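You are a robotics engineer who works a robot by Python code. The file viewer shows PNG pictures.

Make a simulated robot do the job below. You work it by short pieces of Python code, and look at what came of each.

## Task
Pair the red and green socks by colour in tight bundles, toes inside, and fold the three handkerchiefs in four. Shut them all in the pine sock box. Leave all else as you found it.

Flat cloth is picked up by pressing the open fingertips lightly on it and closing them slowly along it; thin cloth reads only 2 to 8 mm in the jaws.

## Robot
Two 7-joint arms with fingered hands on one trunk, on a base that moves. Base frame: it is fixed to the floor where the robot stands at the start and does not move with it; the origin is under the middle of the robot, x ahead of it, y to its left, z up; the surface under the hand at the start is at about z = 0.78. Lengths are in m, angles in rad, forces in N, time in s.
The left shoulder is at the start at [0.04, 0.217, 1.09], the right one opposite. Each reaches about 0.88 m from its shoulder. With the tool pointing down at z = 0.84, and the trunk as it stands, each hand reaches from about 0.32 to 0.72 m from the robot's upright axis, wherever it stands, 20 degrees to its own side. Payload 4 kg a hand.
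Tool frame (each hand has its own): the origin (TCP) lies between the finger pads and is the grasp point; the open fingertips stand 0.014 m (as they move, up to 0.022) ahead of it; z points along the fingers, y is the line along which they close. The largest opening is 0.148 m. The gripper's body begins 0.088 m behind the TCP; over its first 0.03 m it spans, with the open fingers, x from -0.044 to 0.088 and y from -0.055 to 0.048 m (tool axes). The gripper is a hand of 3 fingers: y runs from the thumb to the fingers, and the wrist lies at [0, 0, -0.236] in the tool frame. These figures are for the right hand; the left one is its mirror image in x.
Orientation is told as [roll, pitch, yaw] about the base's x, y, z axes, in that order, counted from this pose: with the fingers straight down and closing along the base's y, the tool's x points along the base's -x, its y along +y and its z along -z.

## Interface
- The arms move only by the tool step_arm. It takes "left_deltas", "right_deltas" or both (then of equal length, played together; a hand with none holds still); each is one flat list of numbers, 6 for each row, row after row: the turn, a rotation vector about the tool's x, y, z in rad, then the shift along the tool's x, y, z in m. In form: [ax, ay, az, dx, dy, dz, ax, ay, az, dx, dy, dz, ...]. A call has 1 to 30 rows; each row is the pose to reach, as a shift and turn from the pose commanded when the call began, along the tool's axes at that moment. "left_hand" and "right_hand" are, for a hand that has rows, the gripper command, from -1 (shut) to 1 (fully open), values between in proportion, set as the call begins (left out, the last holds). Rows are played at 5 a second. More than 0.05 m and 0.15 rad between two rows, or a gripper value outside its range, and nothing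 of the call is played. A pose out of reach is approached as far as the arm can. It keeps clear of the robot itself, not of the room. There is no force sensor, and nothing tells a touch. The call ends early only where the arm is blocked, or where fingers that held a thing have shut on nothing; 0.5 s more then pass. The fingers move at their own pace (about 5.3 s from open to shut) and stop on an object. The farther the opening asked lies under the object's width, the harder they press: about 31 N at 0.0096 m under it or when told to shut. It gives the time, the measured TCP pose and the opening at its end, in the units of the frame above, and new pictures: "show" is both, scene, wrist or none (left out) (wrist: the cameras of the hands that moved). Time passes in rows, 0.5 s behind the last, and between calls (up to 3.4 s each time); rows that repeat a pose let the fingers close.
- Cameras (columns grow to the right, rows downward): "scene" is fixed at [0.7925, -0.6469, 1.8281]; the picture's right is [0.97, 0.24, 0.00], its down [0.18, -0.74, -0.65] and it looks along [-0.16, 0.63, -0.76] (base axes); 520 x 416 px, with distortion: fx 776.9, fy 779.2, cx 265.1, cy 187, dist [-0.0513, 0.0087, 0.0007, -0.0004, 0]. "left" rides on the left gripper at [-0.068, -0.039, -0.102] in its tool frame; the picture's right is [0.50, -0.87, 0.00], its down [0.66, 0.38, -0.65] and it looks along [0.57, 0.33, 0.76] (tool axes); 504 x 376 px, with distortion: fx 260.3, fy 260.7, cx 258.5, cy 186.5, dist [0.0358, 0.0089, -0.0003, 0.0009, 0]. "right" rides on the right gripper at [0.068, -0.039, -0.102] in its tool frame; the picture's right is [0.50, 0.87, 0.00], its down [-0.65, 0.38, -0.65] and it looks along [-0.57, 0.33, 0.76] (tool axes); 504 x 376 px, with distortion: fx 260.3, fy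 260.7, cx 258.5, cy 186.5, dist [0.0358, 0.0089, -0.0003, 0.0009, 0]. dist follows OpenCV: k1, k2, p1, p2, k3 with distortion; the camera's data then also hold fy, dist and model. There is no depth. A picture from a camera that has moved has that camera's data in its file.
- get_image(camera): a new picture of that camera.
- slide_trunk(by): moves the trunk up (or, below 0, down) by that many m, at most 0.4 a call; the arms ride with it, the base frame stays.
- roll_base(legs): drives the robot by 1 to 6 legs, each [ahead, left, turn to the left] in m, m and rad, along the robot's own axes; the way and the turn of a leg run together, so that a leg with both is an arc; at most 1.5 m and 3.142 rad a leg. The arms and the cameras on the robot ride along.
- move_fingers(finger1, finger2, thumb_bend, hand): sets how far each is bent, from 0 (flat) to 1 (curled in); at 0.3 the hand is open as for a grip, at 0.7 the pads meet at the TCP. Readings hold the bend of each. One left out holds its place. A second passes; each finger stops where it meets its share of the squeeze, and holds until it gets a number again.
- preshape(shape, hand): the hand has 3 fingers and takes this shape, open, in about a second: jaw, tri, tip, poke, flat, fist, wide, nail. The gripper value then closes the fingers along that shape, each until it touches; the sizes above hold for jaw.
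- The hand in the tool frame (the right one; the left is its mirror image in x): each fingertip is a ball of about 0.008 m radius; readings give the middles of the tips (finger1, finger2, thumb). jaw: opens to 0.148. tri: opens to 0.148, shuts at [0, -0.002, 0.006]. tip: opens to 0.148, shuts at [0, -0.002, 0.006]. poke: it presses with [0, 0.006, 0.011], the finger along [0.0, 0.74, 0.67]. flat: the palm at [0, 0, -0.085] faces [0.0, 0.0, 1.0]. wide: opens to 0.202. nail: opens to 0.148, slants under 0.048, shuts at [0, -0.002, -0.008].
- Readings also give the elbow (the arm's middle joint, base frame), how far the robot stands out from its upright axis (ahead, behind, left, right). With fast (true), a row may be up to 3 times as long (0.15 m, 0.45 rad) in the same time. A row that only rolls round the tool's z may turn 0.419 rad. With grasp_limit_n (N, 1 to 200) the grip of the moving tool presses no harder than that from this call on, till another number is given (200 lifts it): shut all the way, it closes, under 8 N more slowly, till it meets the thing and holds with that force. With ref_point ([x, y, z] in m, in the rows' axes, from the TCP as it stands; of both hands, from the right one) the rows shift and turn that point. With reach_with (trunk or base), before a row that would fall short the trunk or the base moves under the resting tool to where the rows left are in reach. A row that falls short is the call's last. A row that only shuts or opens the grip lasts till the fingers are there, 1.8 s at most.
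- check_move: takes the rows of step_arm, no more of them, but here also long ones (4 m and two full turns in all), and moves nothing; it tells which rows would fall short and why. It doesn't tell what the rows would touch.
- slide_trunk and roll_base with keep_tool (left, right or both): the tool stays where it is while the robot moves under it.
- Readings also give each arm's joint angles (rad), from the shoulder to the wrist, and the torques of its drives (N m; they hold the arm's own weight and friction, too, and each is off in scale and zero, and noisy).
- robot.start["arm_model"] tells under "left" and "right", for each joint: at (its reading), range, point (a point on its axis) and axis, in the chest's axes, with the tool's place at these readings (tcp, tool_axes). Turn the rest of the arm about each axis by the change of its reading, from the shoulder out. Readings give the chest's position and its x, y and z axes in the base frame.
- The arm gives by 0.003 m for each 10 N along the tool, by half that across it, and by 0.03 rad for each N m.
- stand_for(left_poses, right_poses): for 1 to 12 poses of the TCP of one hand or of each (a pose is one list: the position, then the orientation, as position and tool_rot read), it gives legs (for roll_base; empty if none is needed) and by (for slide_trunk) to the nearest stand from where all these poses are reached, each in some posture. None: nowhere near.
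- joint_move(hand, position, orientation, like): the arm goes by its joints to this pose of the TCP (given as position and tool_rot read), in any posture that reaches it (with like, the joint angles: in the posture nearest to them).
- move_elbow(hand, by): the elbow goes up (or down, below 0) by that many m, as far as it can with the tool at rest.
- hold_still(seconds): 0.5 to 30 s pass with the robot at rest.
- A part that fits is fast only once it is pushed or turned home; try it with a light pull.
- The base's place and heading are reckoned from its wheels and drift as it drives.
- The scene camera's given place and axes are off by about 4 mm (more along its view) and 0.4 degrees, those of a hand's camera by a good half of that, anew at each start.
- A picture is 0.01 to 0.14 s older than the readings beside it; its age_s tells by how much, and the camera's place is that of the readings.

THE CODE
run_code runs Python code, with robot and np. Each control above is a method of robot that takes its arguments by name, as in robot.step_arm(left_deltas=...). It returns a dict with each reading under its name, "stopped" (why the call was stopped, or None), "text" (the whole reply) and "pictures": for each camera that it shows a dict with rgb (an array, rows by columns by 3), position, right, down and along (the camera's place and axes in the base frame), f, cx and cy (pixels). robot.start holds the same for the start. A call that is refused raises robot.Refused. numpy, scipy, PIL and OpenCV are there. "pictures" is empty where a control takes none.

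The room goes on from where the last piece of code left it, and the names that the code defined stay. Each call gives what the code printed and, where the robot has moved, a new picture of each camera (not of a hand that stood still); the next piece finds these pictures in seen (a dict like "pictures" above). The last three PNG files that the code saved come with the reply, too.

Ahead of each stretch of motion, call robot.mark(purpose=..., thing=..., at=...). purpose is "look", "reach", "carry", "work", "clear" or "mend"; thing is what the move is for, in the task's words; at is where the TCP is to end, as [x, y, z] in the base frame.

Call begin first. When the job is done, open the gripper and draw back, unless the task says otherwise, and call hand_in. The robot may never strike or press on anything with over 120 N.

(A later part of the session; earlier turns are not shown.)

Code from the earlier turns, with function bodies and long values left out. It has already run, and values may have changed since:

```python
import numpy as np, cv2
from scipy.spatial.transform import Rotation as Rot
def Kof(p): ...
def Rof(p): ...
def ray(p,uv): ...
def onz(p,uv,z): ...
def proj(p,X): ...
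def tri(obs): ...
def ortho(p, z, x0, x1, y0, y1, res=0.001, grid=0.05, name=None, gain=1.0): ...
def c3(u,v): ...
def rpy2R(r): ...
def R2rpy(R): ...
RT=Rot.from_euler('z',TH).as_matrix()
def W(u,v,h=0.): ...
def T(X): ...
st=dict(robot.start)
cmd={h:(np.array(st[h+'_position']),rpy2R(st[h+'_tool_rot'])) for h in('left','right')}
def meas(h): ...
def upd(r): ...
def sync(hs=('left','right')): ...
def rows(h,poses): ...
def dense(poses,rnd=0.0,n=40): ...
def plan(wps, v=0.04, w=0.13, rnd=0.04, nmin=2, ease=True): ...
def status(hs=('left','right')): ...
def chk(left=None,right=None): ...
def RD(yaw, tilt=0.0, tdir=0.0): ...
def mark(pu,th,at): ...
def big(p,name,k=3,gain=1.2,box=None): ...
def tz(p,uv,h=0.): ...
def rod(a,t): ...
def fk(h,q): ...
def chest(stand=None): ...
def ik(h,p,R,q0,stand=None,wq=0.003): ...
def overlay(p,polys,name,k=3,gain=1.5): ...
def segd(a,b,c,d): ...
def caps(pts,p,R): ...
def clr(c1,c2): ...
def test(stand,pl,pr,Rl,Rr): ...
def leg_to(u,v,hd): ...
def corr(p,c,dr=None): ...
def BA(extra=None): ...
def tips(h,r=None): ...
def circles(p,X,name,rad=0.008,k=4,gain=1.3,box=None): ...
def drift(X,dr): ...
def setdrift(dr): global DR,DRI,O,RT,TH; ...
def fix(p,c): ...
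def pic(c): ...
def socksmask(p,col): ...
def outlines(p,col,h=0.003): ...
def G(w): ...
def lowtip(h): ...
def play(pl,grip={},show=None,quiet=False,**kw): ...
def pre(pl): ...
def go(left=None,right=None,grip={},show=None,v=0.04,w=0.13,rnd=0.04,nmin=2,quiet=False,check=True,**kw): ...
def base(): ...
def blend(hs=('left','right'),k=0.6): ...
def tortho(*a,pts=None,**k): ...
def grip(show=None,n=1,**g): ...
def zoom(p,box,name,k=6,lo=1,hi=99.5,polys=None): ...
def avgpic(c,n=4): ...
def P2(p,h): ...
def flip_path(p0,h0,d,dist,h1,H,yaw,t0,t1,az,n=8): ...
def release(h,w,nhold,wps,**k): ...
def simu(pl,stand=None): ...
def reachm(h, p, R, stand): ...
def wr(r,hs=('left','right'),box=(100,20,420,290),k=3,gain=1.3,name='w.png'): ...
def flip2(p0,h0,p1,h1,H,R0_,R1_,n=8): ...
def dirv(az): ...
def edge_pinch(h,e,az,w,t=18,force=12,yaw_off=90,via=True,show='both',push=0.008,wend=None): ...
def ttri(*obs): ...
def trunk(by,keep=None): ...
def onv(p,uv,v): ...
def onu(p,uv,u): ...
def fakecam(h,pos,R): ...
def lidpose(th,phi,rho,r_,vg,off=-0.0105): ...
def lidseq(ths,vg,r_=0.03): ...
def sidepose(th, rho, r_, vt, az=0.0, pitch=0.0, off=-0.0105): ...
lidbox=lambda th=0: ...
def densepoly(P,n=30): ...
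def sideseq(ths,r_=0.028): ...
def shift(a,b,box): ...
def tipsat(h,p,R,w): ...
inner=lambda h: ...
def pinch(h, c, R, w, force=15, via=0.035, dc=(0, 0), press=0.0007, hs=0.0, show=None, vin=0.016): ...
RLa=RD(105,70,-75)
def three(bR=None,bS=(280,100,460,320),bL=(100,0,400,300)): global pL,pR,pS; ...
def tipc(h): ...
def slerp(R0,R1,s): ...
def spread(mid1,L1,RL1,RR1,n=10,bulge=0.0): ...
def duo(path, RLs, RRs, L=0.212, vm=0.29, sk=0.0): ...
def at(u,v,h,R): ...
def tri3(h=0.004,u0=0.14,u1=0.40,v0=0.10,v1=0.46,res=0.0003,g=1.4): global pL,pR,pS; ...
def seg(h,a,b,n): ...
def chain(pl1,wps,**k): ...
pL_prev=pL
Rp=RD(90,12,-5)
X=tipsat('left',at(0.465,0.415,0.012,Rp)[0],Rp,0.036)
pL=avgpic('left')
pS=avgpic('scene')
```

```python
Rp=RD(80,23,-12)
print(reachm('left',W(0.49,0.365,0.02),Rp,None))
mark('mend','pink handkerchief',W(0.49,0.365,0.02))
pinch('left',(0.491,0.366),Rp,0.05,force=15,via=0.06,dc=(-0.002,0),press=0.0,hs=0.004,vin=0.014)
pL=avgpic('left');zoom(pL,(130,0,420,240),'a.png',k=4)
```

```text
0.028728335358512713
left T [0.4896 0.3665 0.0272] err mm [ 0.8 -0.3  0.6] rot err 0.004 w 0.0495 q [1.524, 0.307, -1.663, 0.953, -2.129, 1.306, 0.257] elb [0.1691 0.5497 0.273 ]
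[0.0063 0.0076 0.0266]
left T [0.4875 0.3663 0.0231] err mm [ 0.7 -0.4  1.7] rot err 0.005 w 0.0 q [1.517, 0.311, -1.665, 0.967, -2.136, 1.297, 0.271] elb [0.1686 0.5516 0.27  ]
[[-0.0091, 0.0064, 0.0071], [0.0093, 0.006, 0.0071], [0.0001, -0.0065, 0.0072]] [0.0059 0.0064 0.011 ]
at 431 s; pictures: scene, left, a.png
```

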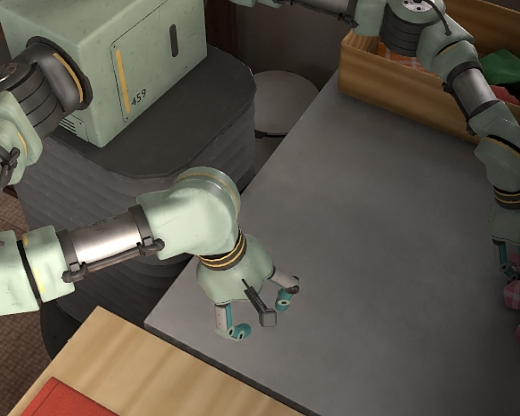

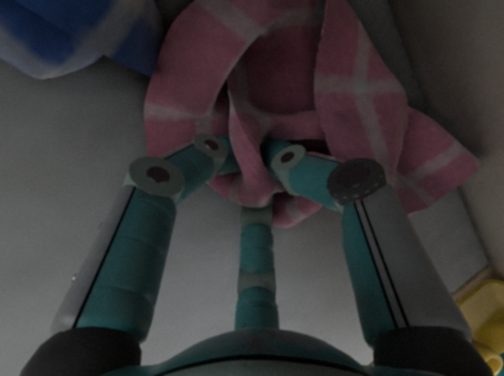

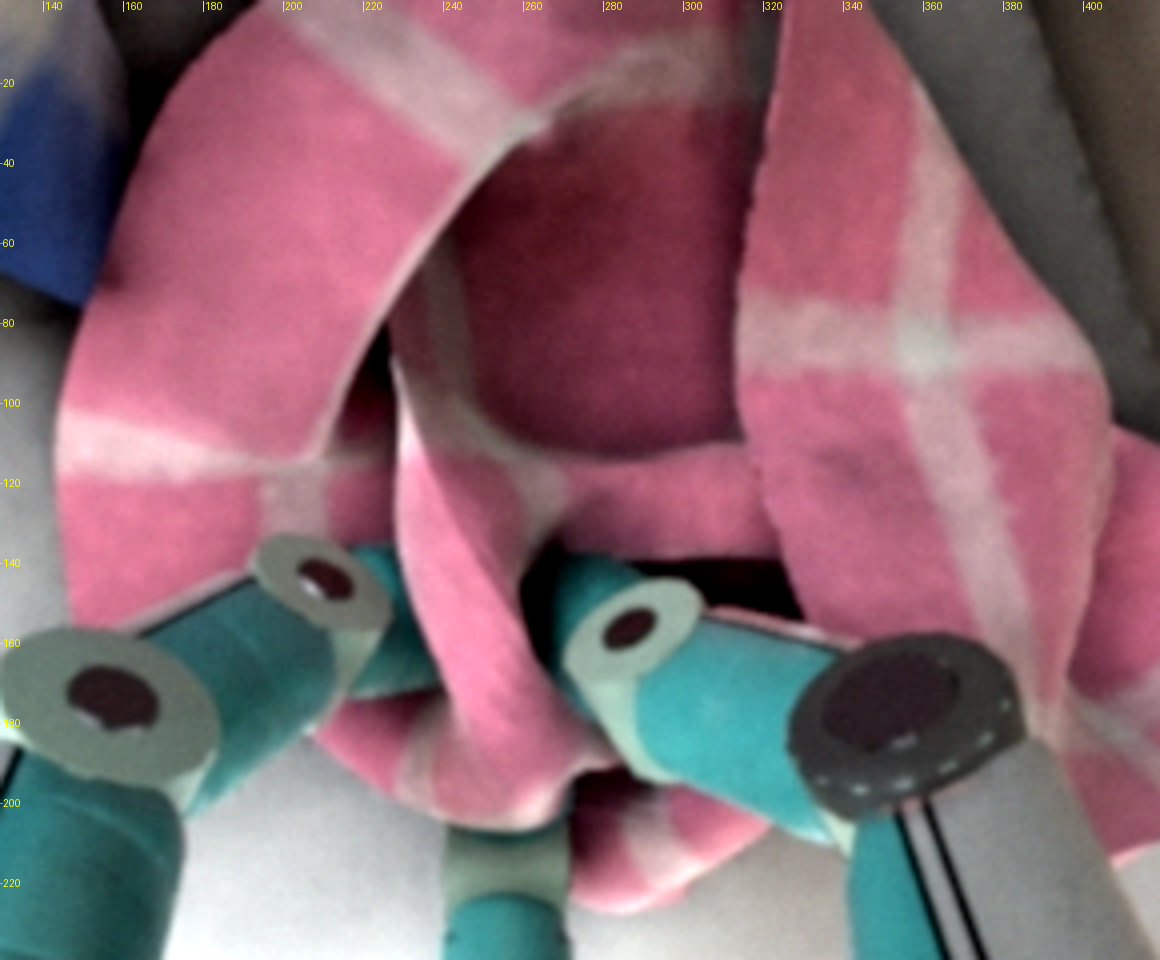

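```python
mark('carry','pink handkerchief',W(0.29,0.34,0.35))
RRa=RD(70,70,70)
go(left=[at(0.475,0.355,0.08,Rp),at(0.42,0.335,0.25,RD(80,22,-15)),at(0.29,0.35,0.35,RD(80,20,-25))],
   right=[at(0.19,0.03,0.165,RD(115,20,52)),at(0.205,0.08,0.18,RD(92,48,62)),at(0.22,0.125,0.19,RRa)],grip={'right':G(0.045)},v=0.033,rnd=0.05)
three(bR=(100,0,420,300),bS=(320,60,520,330),bL=(80,0,400,260))
```

```text
left T [0.2873 0.3513 0.3558] err mm [-0.7  0.6  0.2] rot err 0.004 w 0.0 q [2.182, 0.504, -1.583, 1.559, -1.899, 1.934, 0.37] elb [0.0917 0.6243 0.483 ]
right T [0.2192 0.1205 0.1919] err mm [ 1.3  0.5 -0.2] rot err 0.004 w 0.0437 q [1.393, 1.129, -1.417, 2.021, -0.995, 0.644, 0.517] elb [-0.0749 -0.2653  0.264 ]
at 436 s; pictures: scene, right, left, a.png, b.png, c.png
```

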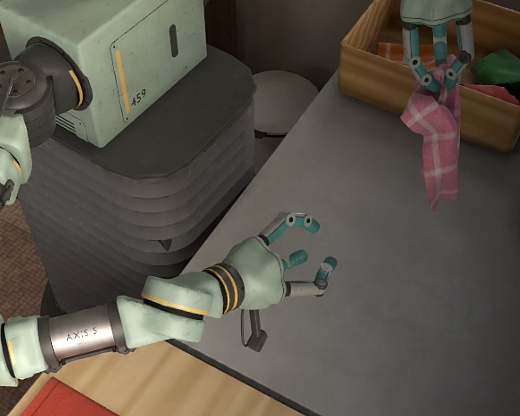

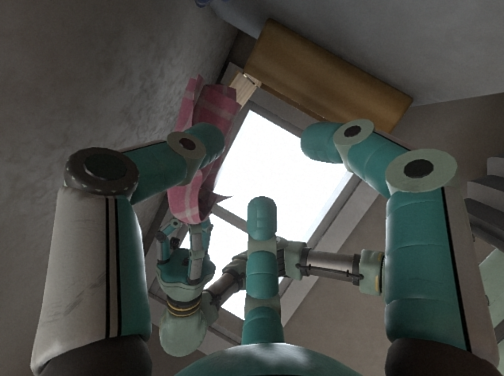

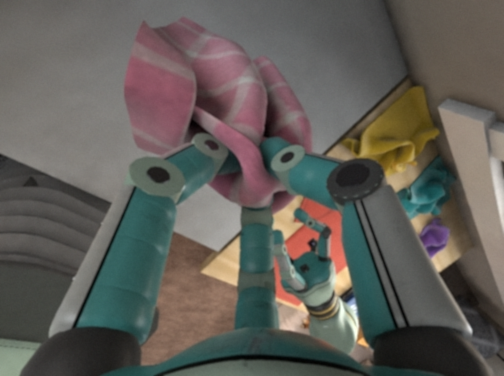

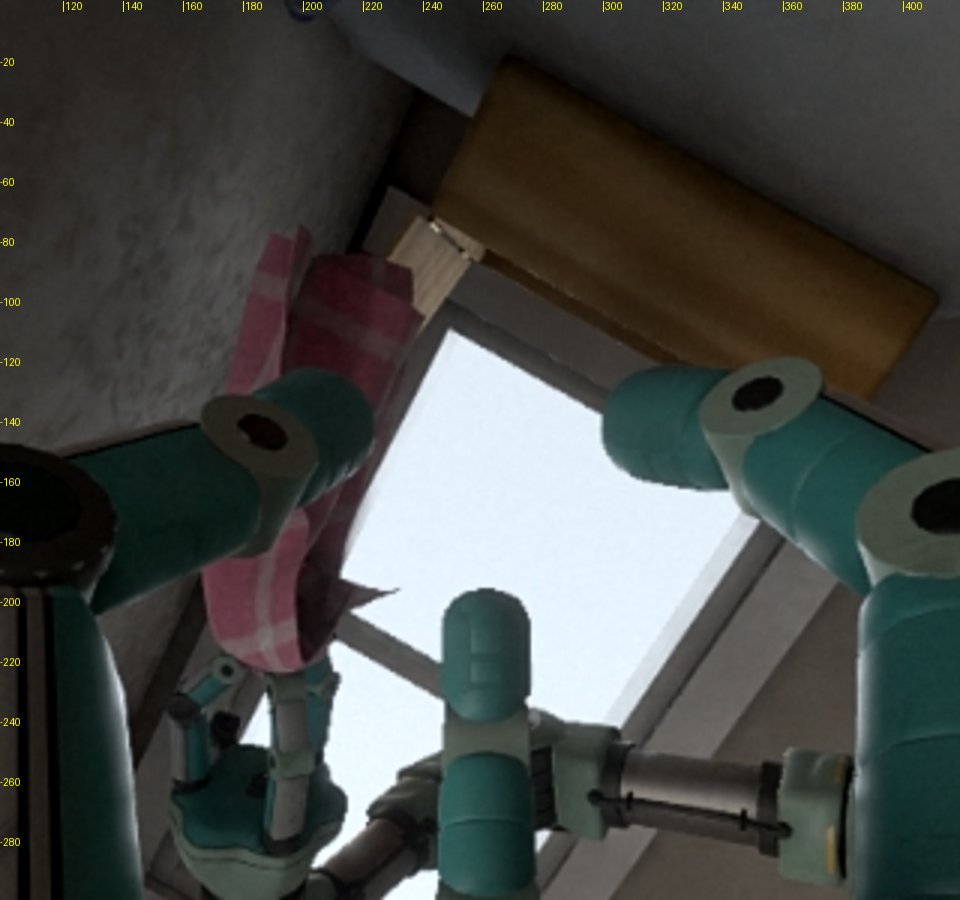

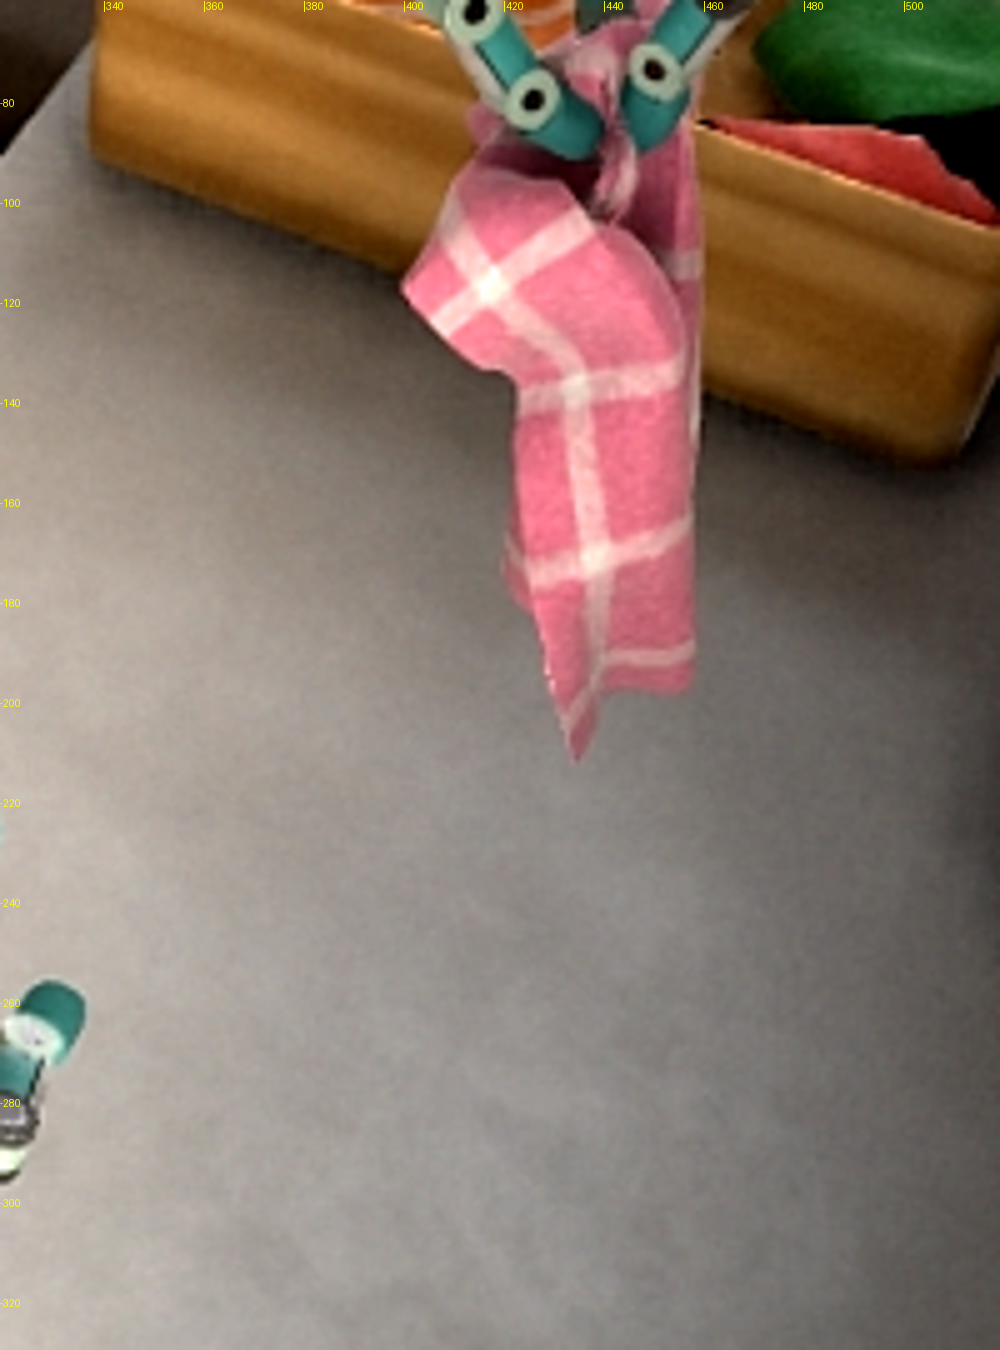

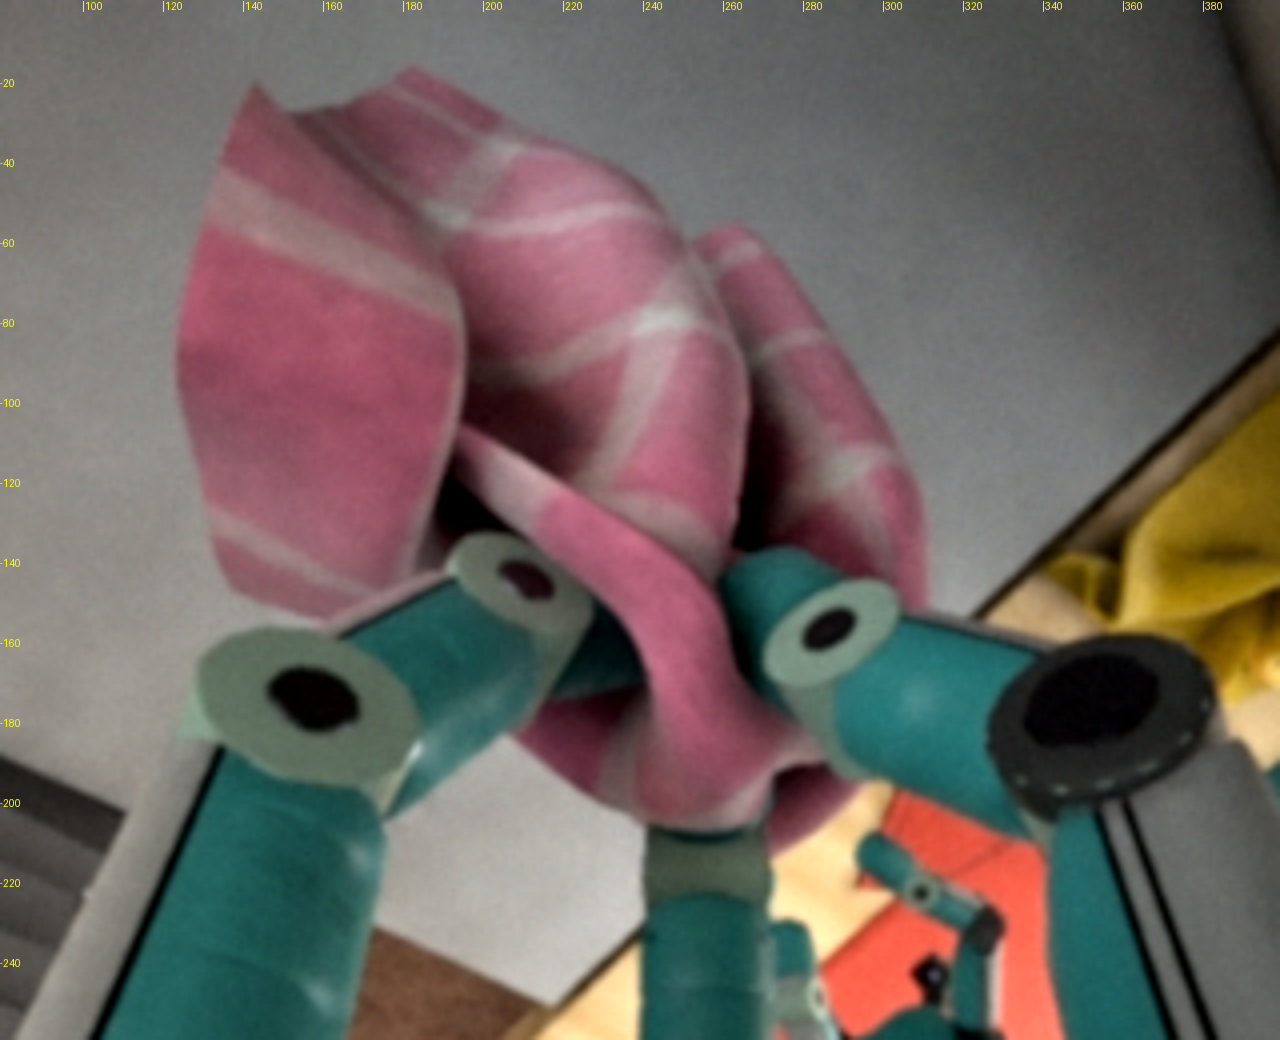

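```python
pR=avgpic('right');pS=avgpic('scene')
zoom(pR,(160,60,260,140),'a.png',k=10);zoom(pS,(405,150,475,220),'b.png',k=12)
ttri((pS,(434,211)),(pR,(189,77)))
ttri((pS,(432.5,204)),(pR,(185,91)))
ttri((pS,(438.5,191)),(pR,(194,92)))
ttri((pS,(456,197)),(pR,(199,75)),(pL,(262,55)))
```

```text
[0.3371 0.281  0.1751] [array([0.6, 0.8]), array([0.9, 1.1])]
[0.3336 0.2789 0.1899] [array([1. , 1.3]), array([1.5, 1.8])]
[0.3334 0.306  0.1889] [array([1.6, 2. ]), array([2.2, 2.7])]
[0.3523 0.3251 0.1706] [array([-1.3,  0.3]), array([-4.6, -0.5]), array([-4.2, -0. ])]
at 436 s; pictures: a.png, b.png
```

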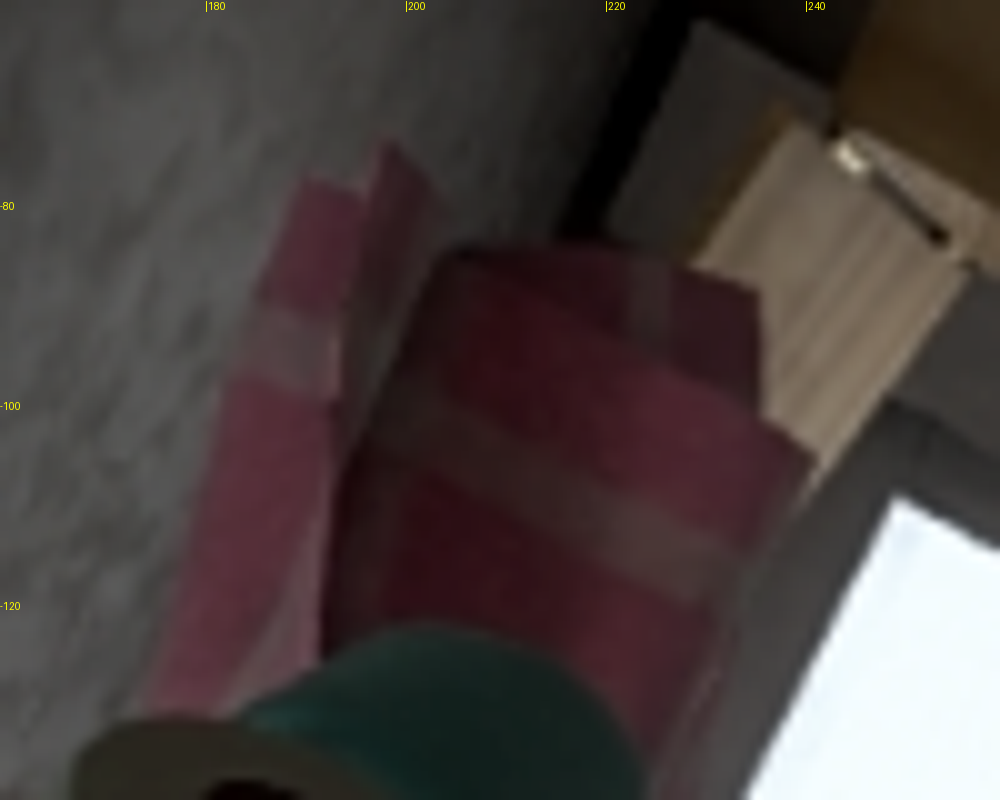

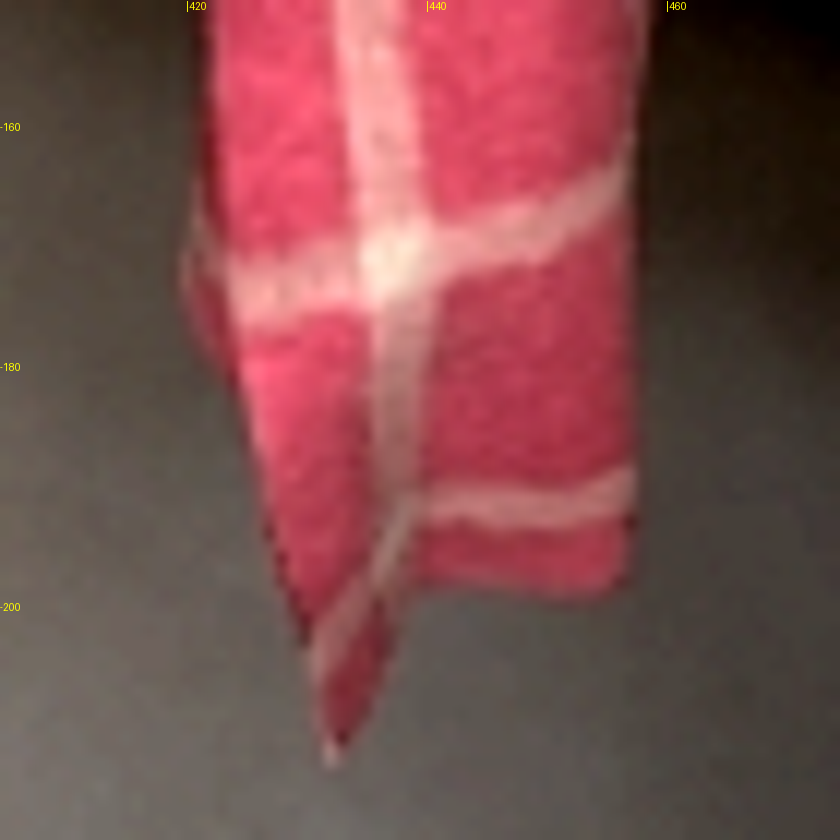

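```python
Rm=RD(84,72,84)
Cm=np.array([0.327,0.2955,0.192]);Pm=W(*Cm)-0.006*Rm[:,2]
mark('reach','pink handkerchief',Pm)
go(right=[(Pm-0.05*Rm[:,2],Rm)],grip={'right':G(0.048)},v=0.03)
pR0=pR
pR=avgpic('right');pS=avgpic('scene');pL=avgpic('left')
X=tipsat('right',Pm,Rm,0.048);print(T(X))
circles(pR,X,'a.png',k=4,box=(130,0,400,260));circles(pS,X,'b.png',k=8,box=(380,130,490,250))
```

```text
right T [0.3221 0.2435 0.209 ] err mm [ 1.   0.7 -0.3] rot err 0.003 w 0.0475 q [1.424, 0.607, -1.354, 1.452, -0.953, 0.97, 0.216] elb [ 0.0691 -0.1432  0.252 ]
[[0.3102 0.2887 0.1656]
 [0.312  0.3057 0.2184]
 [0.3588 0.2922 0.192 ]]
at 439 s; pictures: scene, right, a.png, b.png
```

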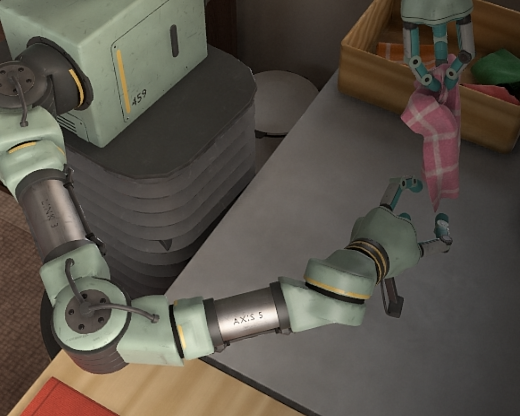

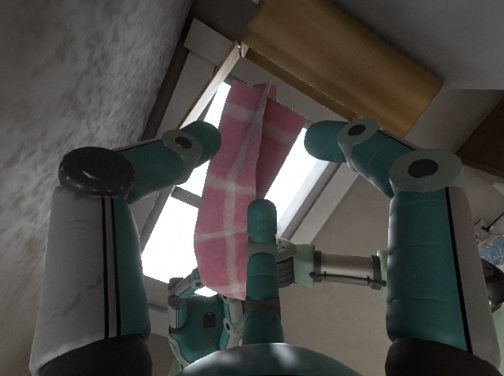

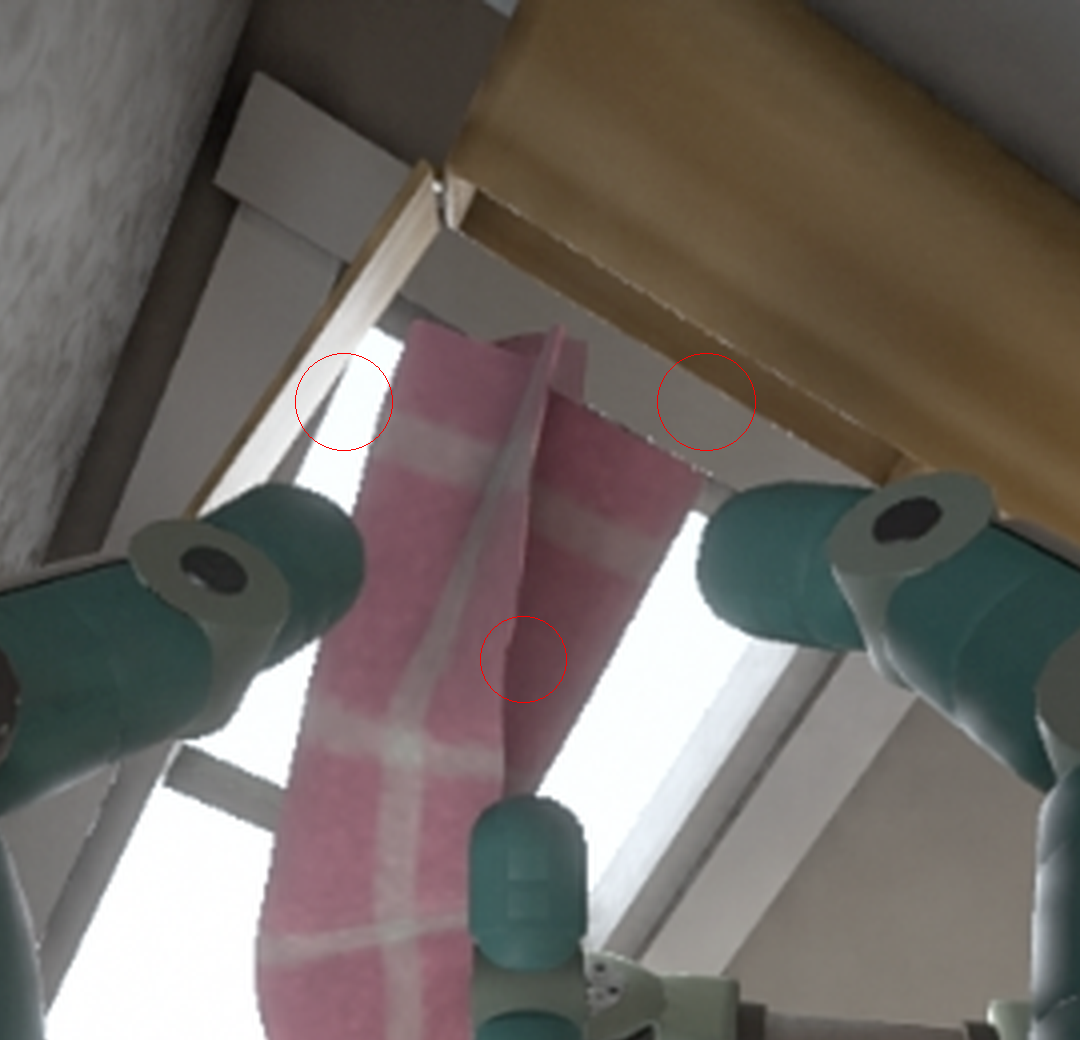

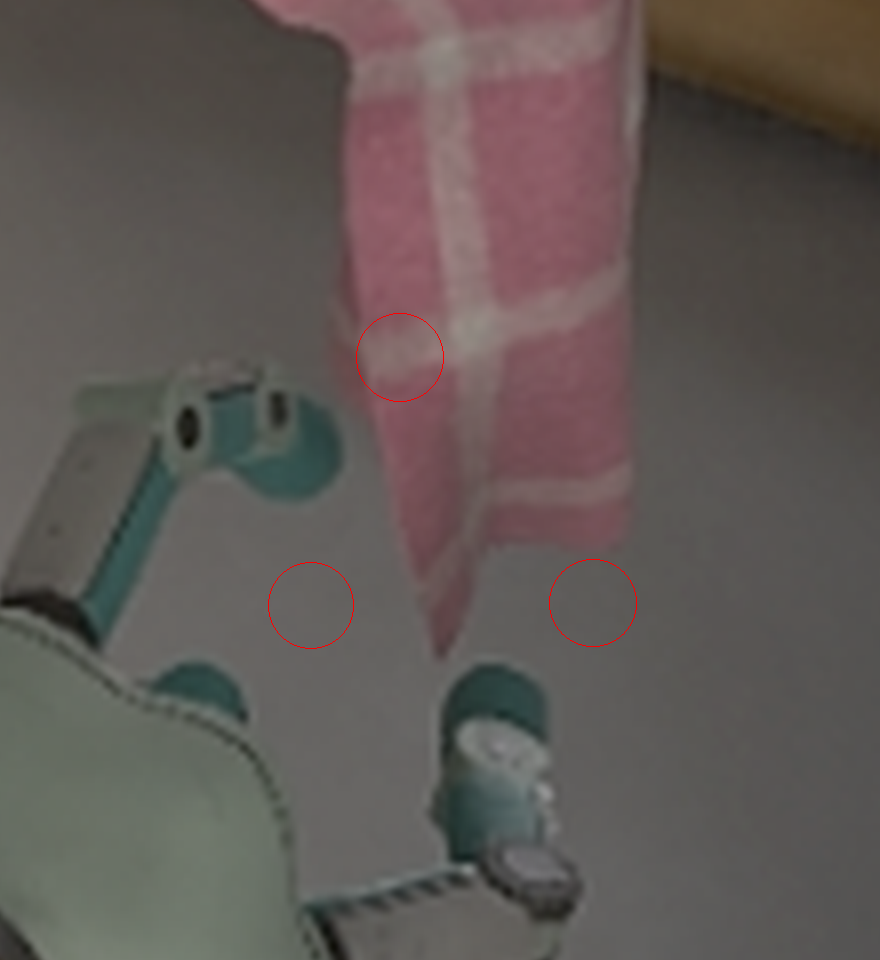

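```python
for a,b in[((434.5,211.5),(270,81)),((432,204),(262,122)),((425,175),(255.5,193.5)),((438,171),(231.5,186)),((438.5,191),(253,119)),((456.5,197.5),(234,80.5))]:
    ttri((pS,a),(pR,b))
```

```text
[0.3353 0.2882 0.1669] [array([-0.2, -0.1]), array([-0.4, -0.3])]
[0.3298 0.2807 0.189 ] [array([-0.6, -0.2]), array([-1.4, -0.9])]
[0.3094 0.287  0.2338] [array([-0.4, -0.1]), array([-0.7, -0.4])]
[0.3244 0.2974 0.2402] [array([0., 0.]), array([0., 0.])]
[0.3312 0.3055 0.1924] [array([0.5, 0.2]), array([0.9, 0.6])]
[0.355  0.3206 0.1769] [array([-0.3, -0.2]), array([-0.6, -0.5])]
at 439 s; pictures: none, as the robot has not moved
```

```python
for sg in(1,-1):
    Rt=Rm@Rot.from_euler('z',np.radians(12*sg)).as_matrix();X=T(tipsat('right',W(0.327,0.297,0.184)-0.006*Rt[:,2],Rt,0.048))
    if X[2,2]>0.186: Rm2=Rt;print(X)
Pm=W(0.327,0.297,0.184)-0.006*Rm2[:,2]
go(right=[(Pm-0.03*Rm2[:,2]+np.array([0,0,-0.004]),Rm2),(Pm,Rm2)],v=0.013,rnd=0.01)
pR=pic('right');zoom(pR,(130,20,400,280),'a.png',k=4)
pS=pic('scene');zoom(pS,(380,130,490,250),'b.png',k=8)
```

```text
[[0.3162 0.2887 0.1551]
 [0.3065 0.3065 0.2066]
 [0.3583 0.2958 0.1903]]
right T [0.327  0.2921 0.1854] err mm [ 0.8  0.6 -0.5] rot err 0.006 w 0.0475 q [1.374, 0.504, -1.344, 1.429, -1.014, 0.888, 0.073] elb [ 0.0861 -0.1113  0.233 ]
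at 440 s; pictures: scene, right, a.png, b.png
```

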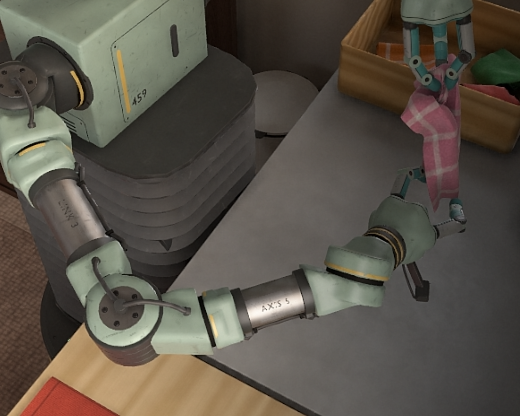

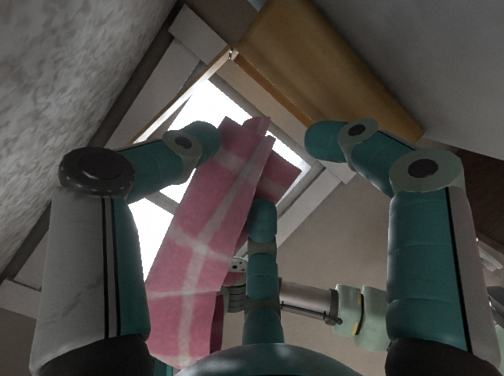

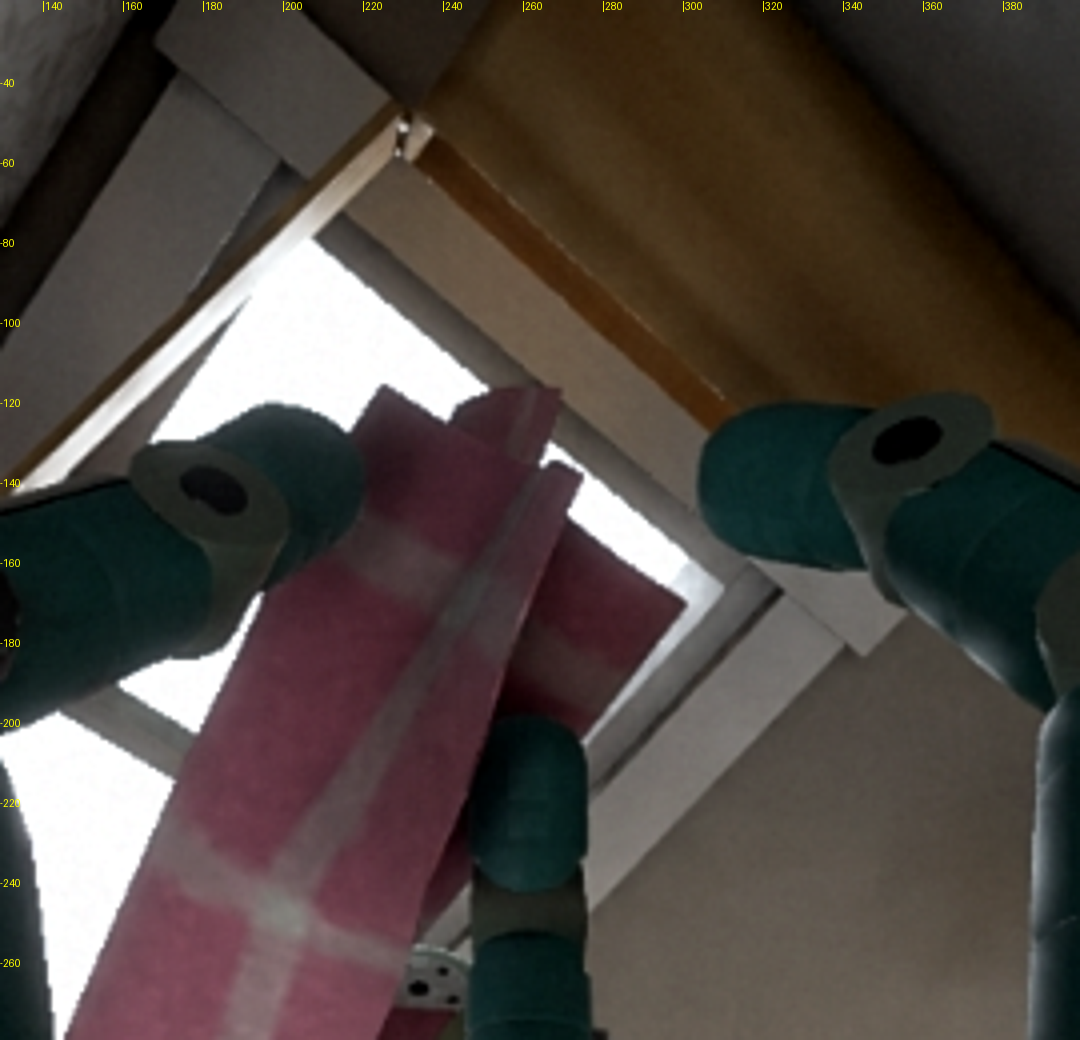

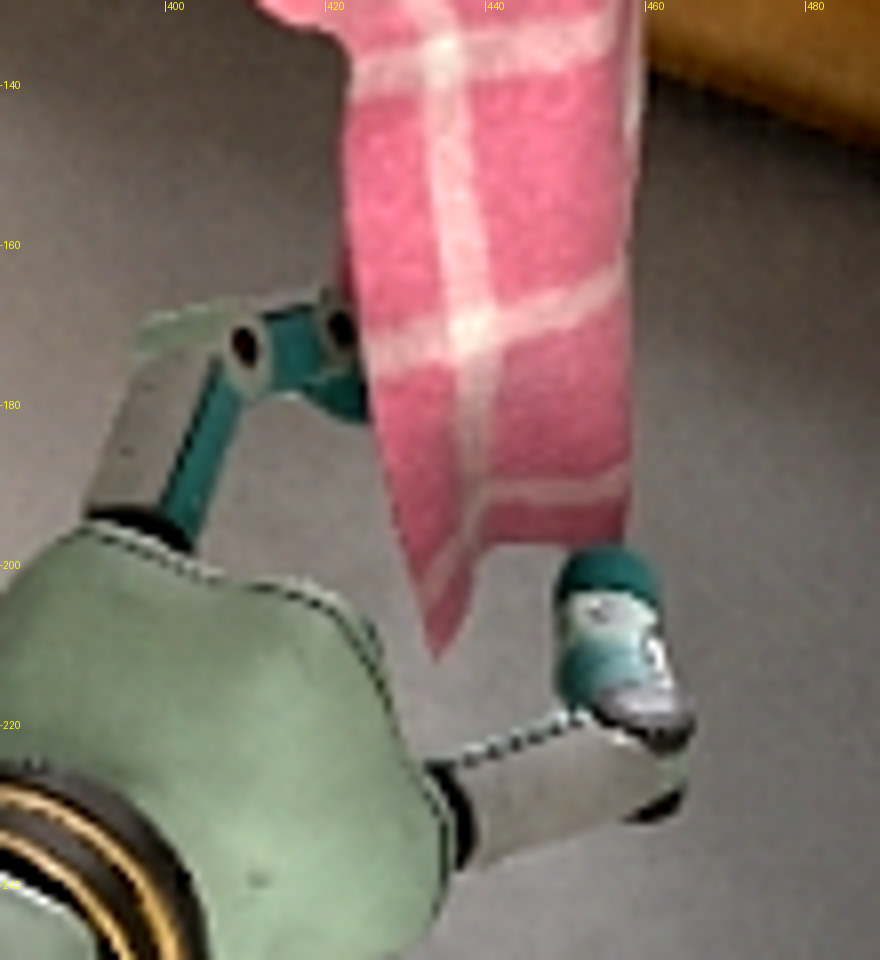

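```python
n=9;d=RT@np.array([0.003,0.001,0.0])
play({'right':[(Pm+d*min(1,2*s),Rm2) for s in np.linspace(1/n,1,n)]},grip={'right':-1},grasp_limit_n=15);print(st['right_fingertips'])
pR=pic('right');zoom(pR,(130,20,400,280),'a.png',k=4)
RH1=RD(88,22,50)
mark('carry','pink handkerchief',W(0.265,0.20,0.39))
go(right=[at(0.315,0.235,0.245,RD(84,60,78)),at(0.285,0.195,0.33,RD(86,38,65)),at(0.265,0.195,0.39,RH1)],v=0.028,rnd=0.03)
pR=pic('right');zoom(pR,(60,0,460,280),'b.png',k=3)
pS=pic('scene');zoom(pS,(320,40,500,280),'c.png',k=5)
```

```text
right T [0.3297 0.2937 0.1859] err mm [0.6 1.2 0. ] rot err 0.004 w 0.0 q [1.375, 0.496, -1.342, 1.415, -1.012, 0.895, 0.066] elb [ 0.0874 -0.1089  0.233 ]
[[0.0051, 0.0051, 0.0088], [-0.0056, 0.0049, 0.0074], [0.0001, -0.0084, 0.0082]]
right T [0.2637 0.1947 0.3963] err mm [0.5 1.3 0.7] rot err 0.005 w 0.0 q [2.358, 0.386, -1.824, 1.374, -1.389, 1.669, 0.412] elb [ 0.0124 -0.0647  0.535 ]
at 448 s; pictures: scene, right, a.png, b.png, c.png
```

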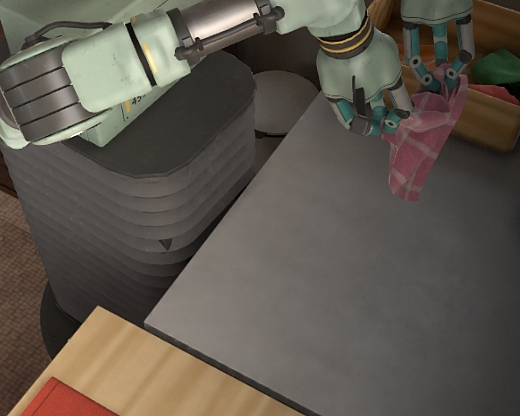

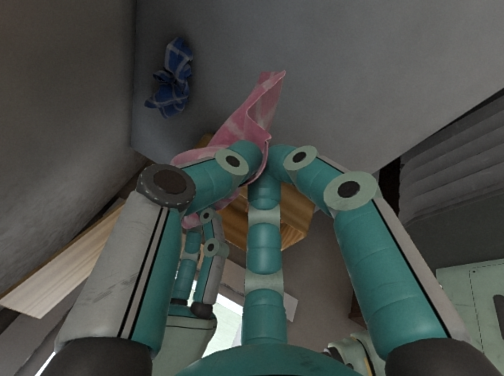

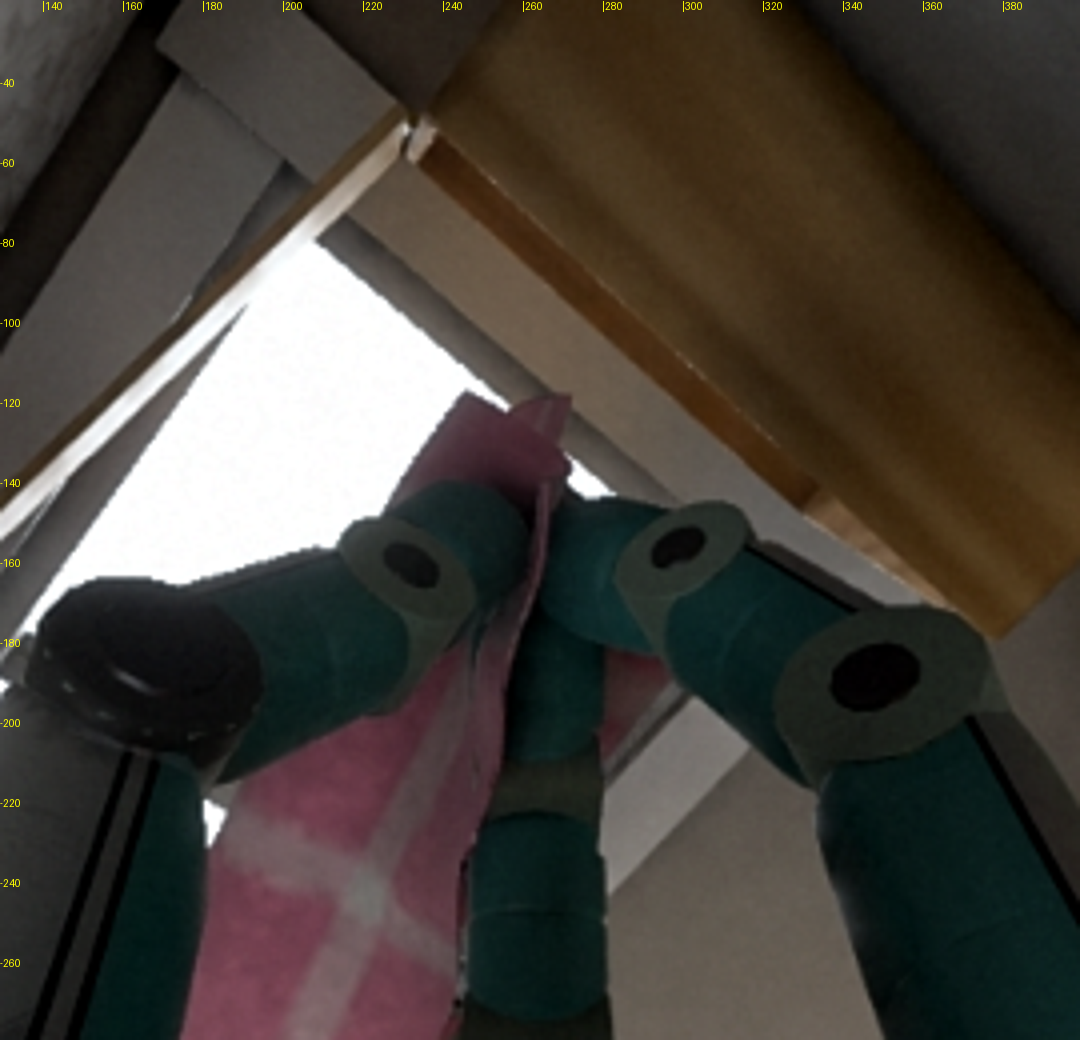

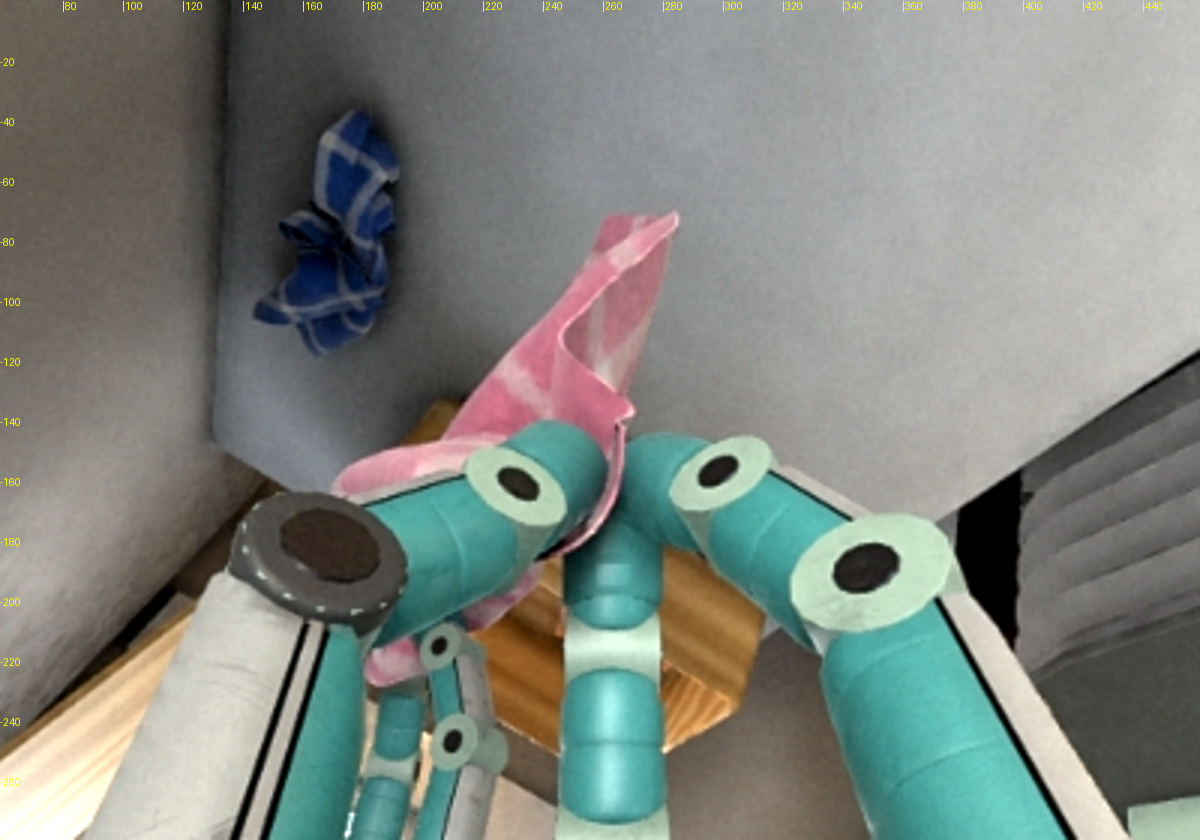

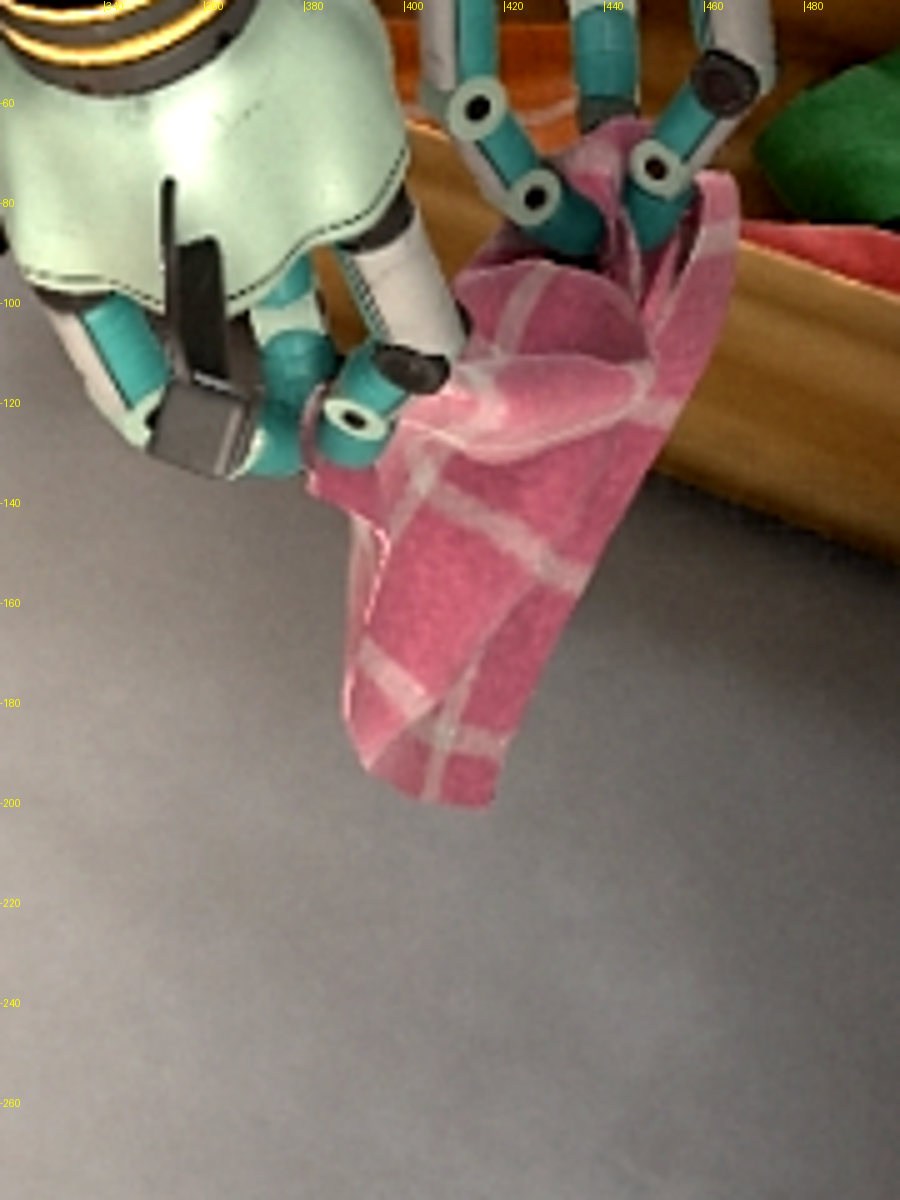

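```python
mark('reach','pink handkerchief',W(0.25,0.39,0.2))
Rl=cmd['left'][1]
pl1={'left':seg('left',cmd['left'],at(0.285,0.335,0.315,Rl),8)}
pl=chain(pl1,{'left':[at(0.275,0.39,0.30,RD(88,32,-50)),at(0.245,0.405,0.20,RLa)]},v=0.03,w=0.12,rnd=0.03)
assert pre(pl)
play(pl,grip={'left':G(0.05)})
three(bR=(120,0,420,200),bS=(290,100,460,330),bL=(100,0,420,280))
```

```text
left T [0.2432 0.4104 0.2021] err mm [-0.3  0.   0. ] rot err 0.005 w 0.0508 q [1.058, 1.182, -0.962, 2.04, -1.23, 0.805, 0.66] elb [-0.018   0.8125  0.228 ]
at 454 s; pictures: scene, left, a.png, b.png, c.png
```

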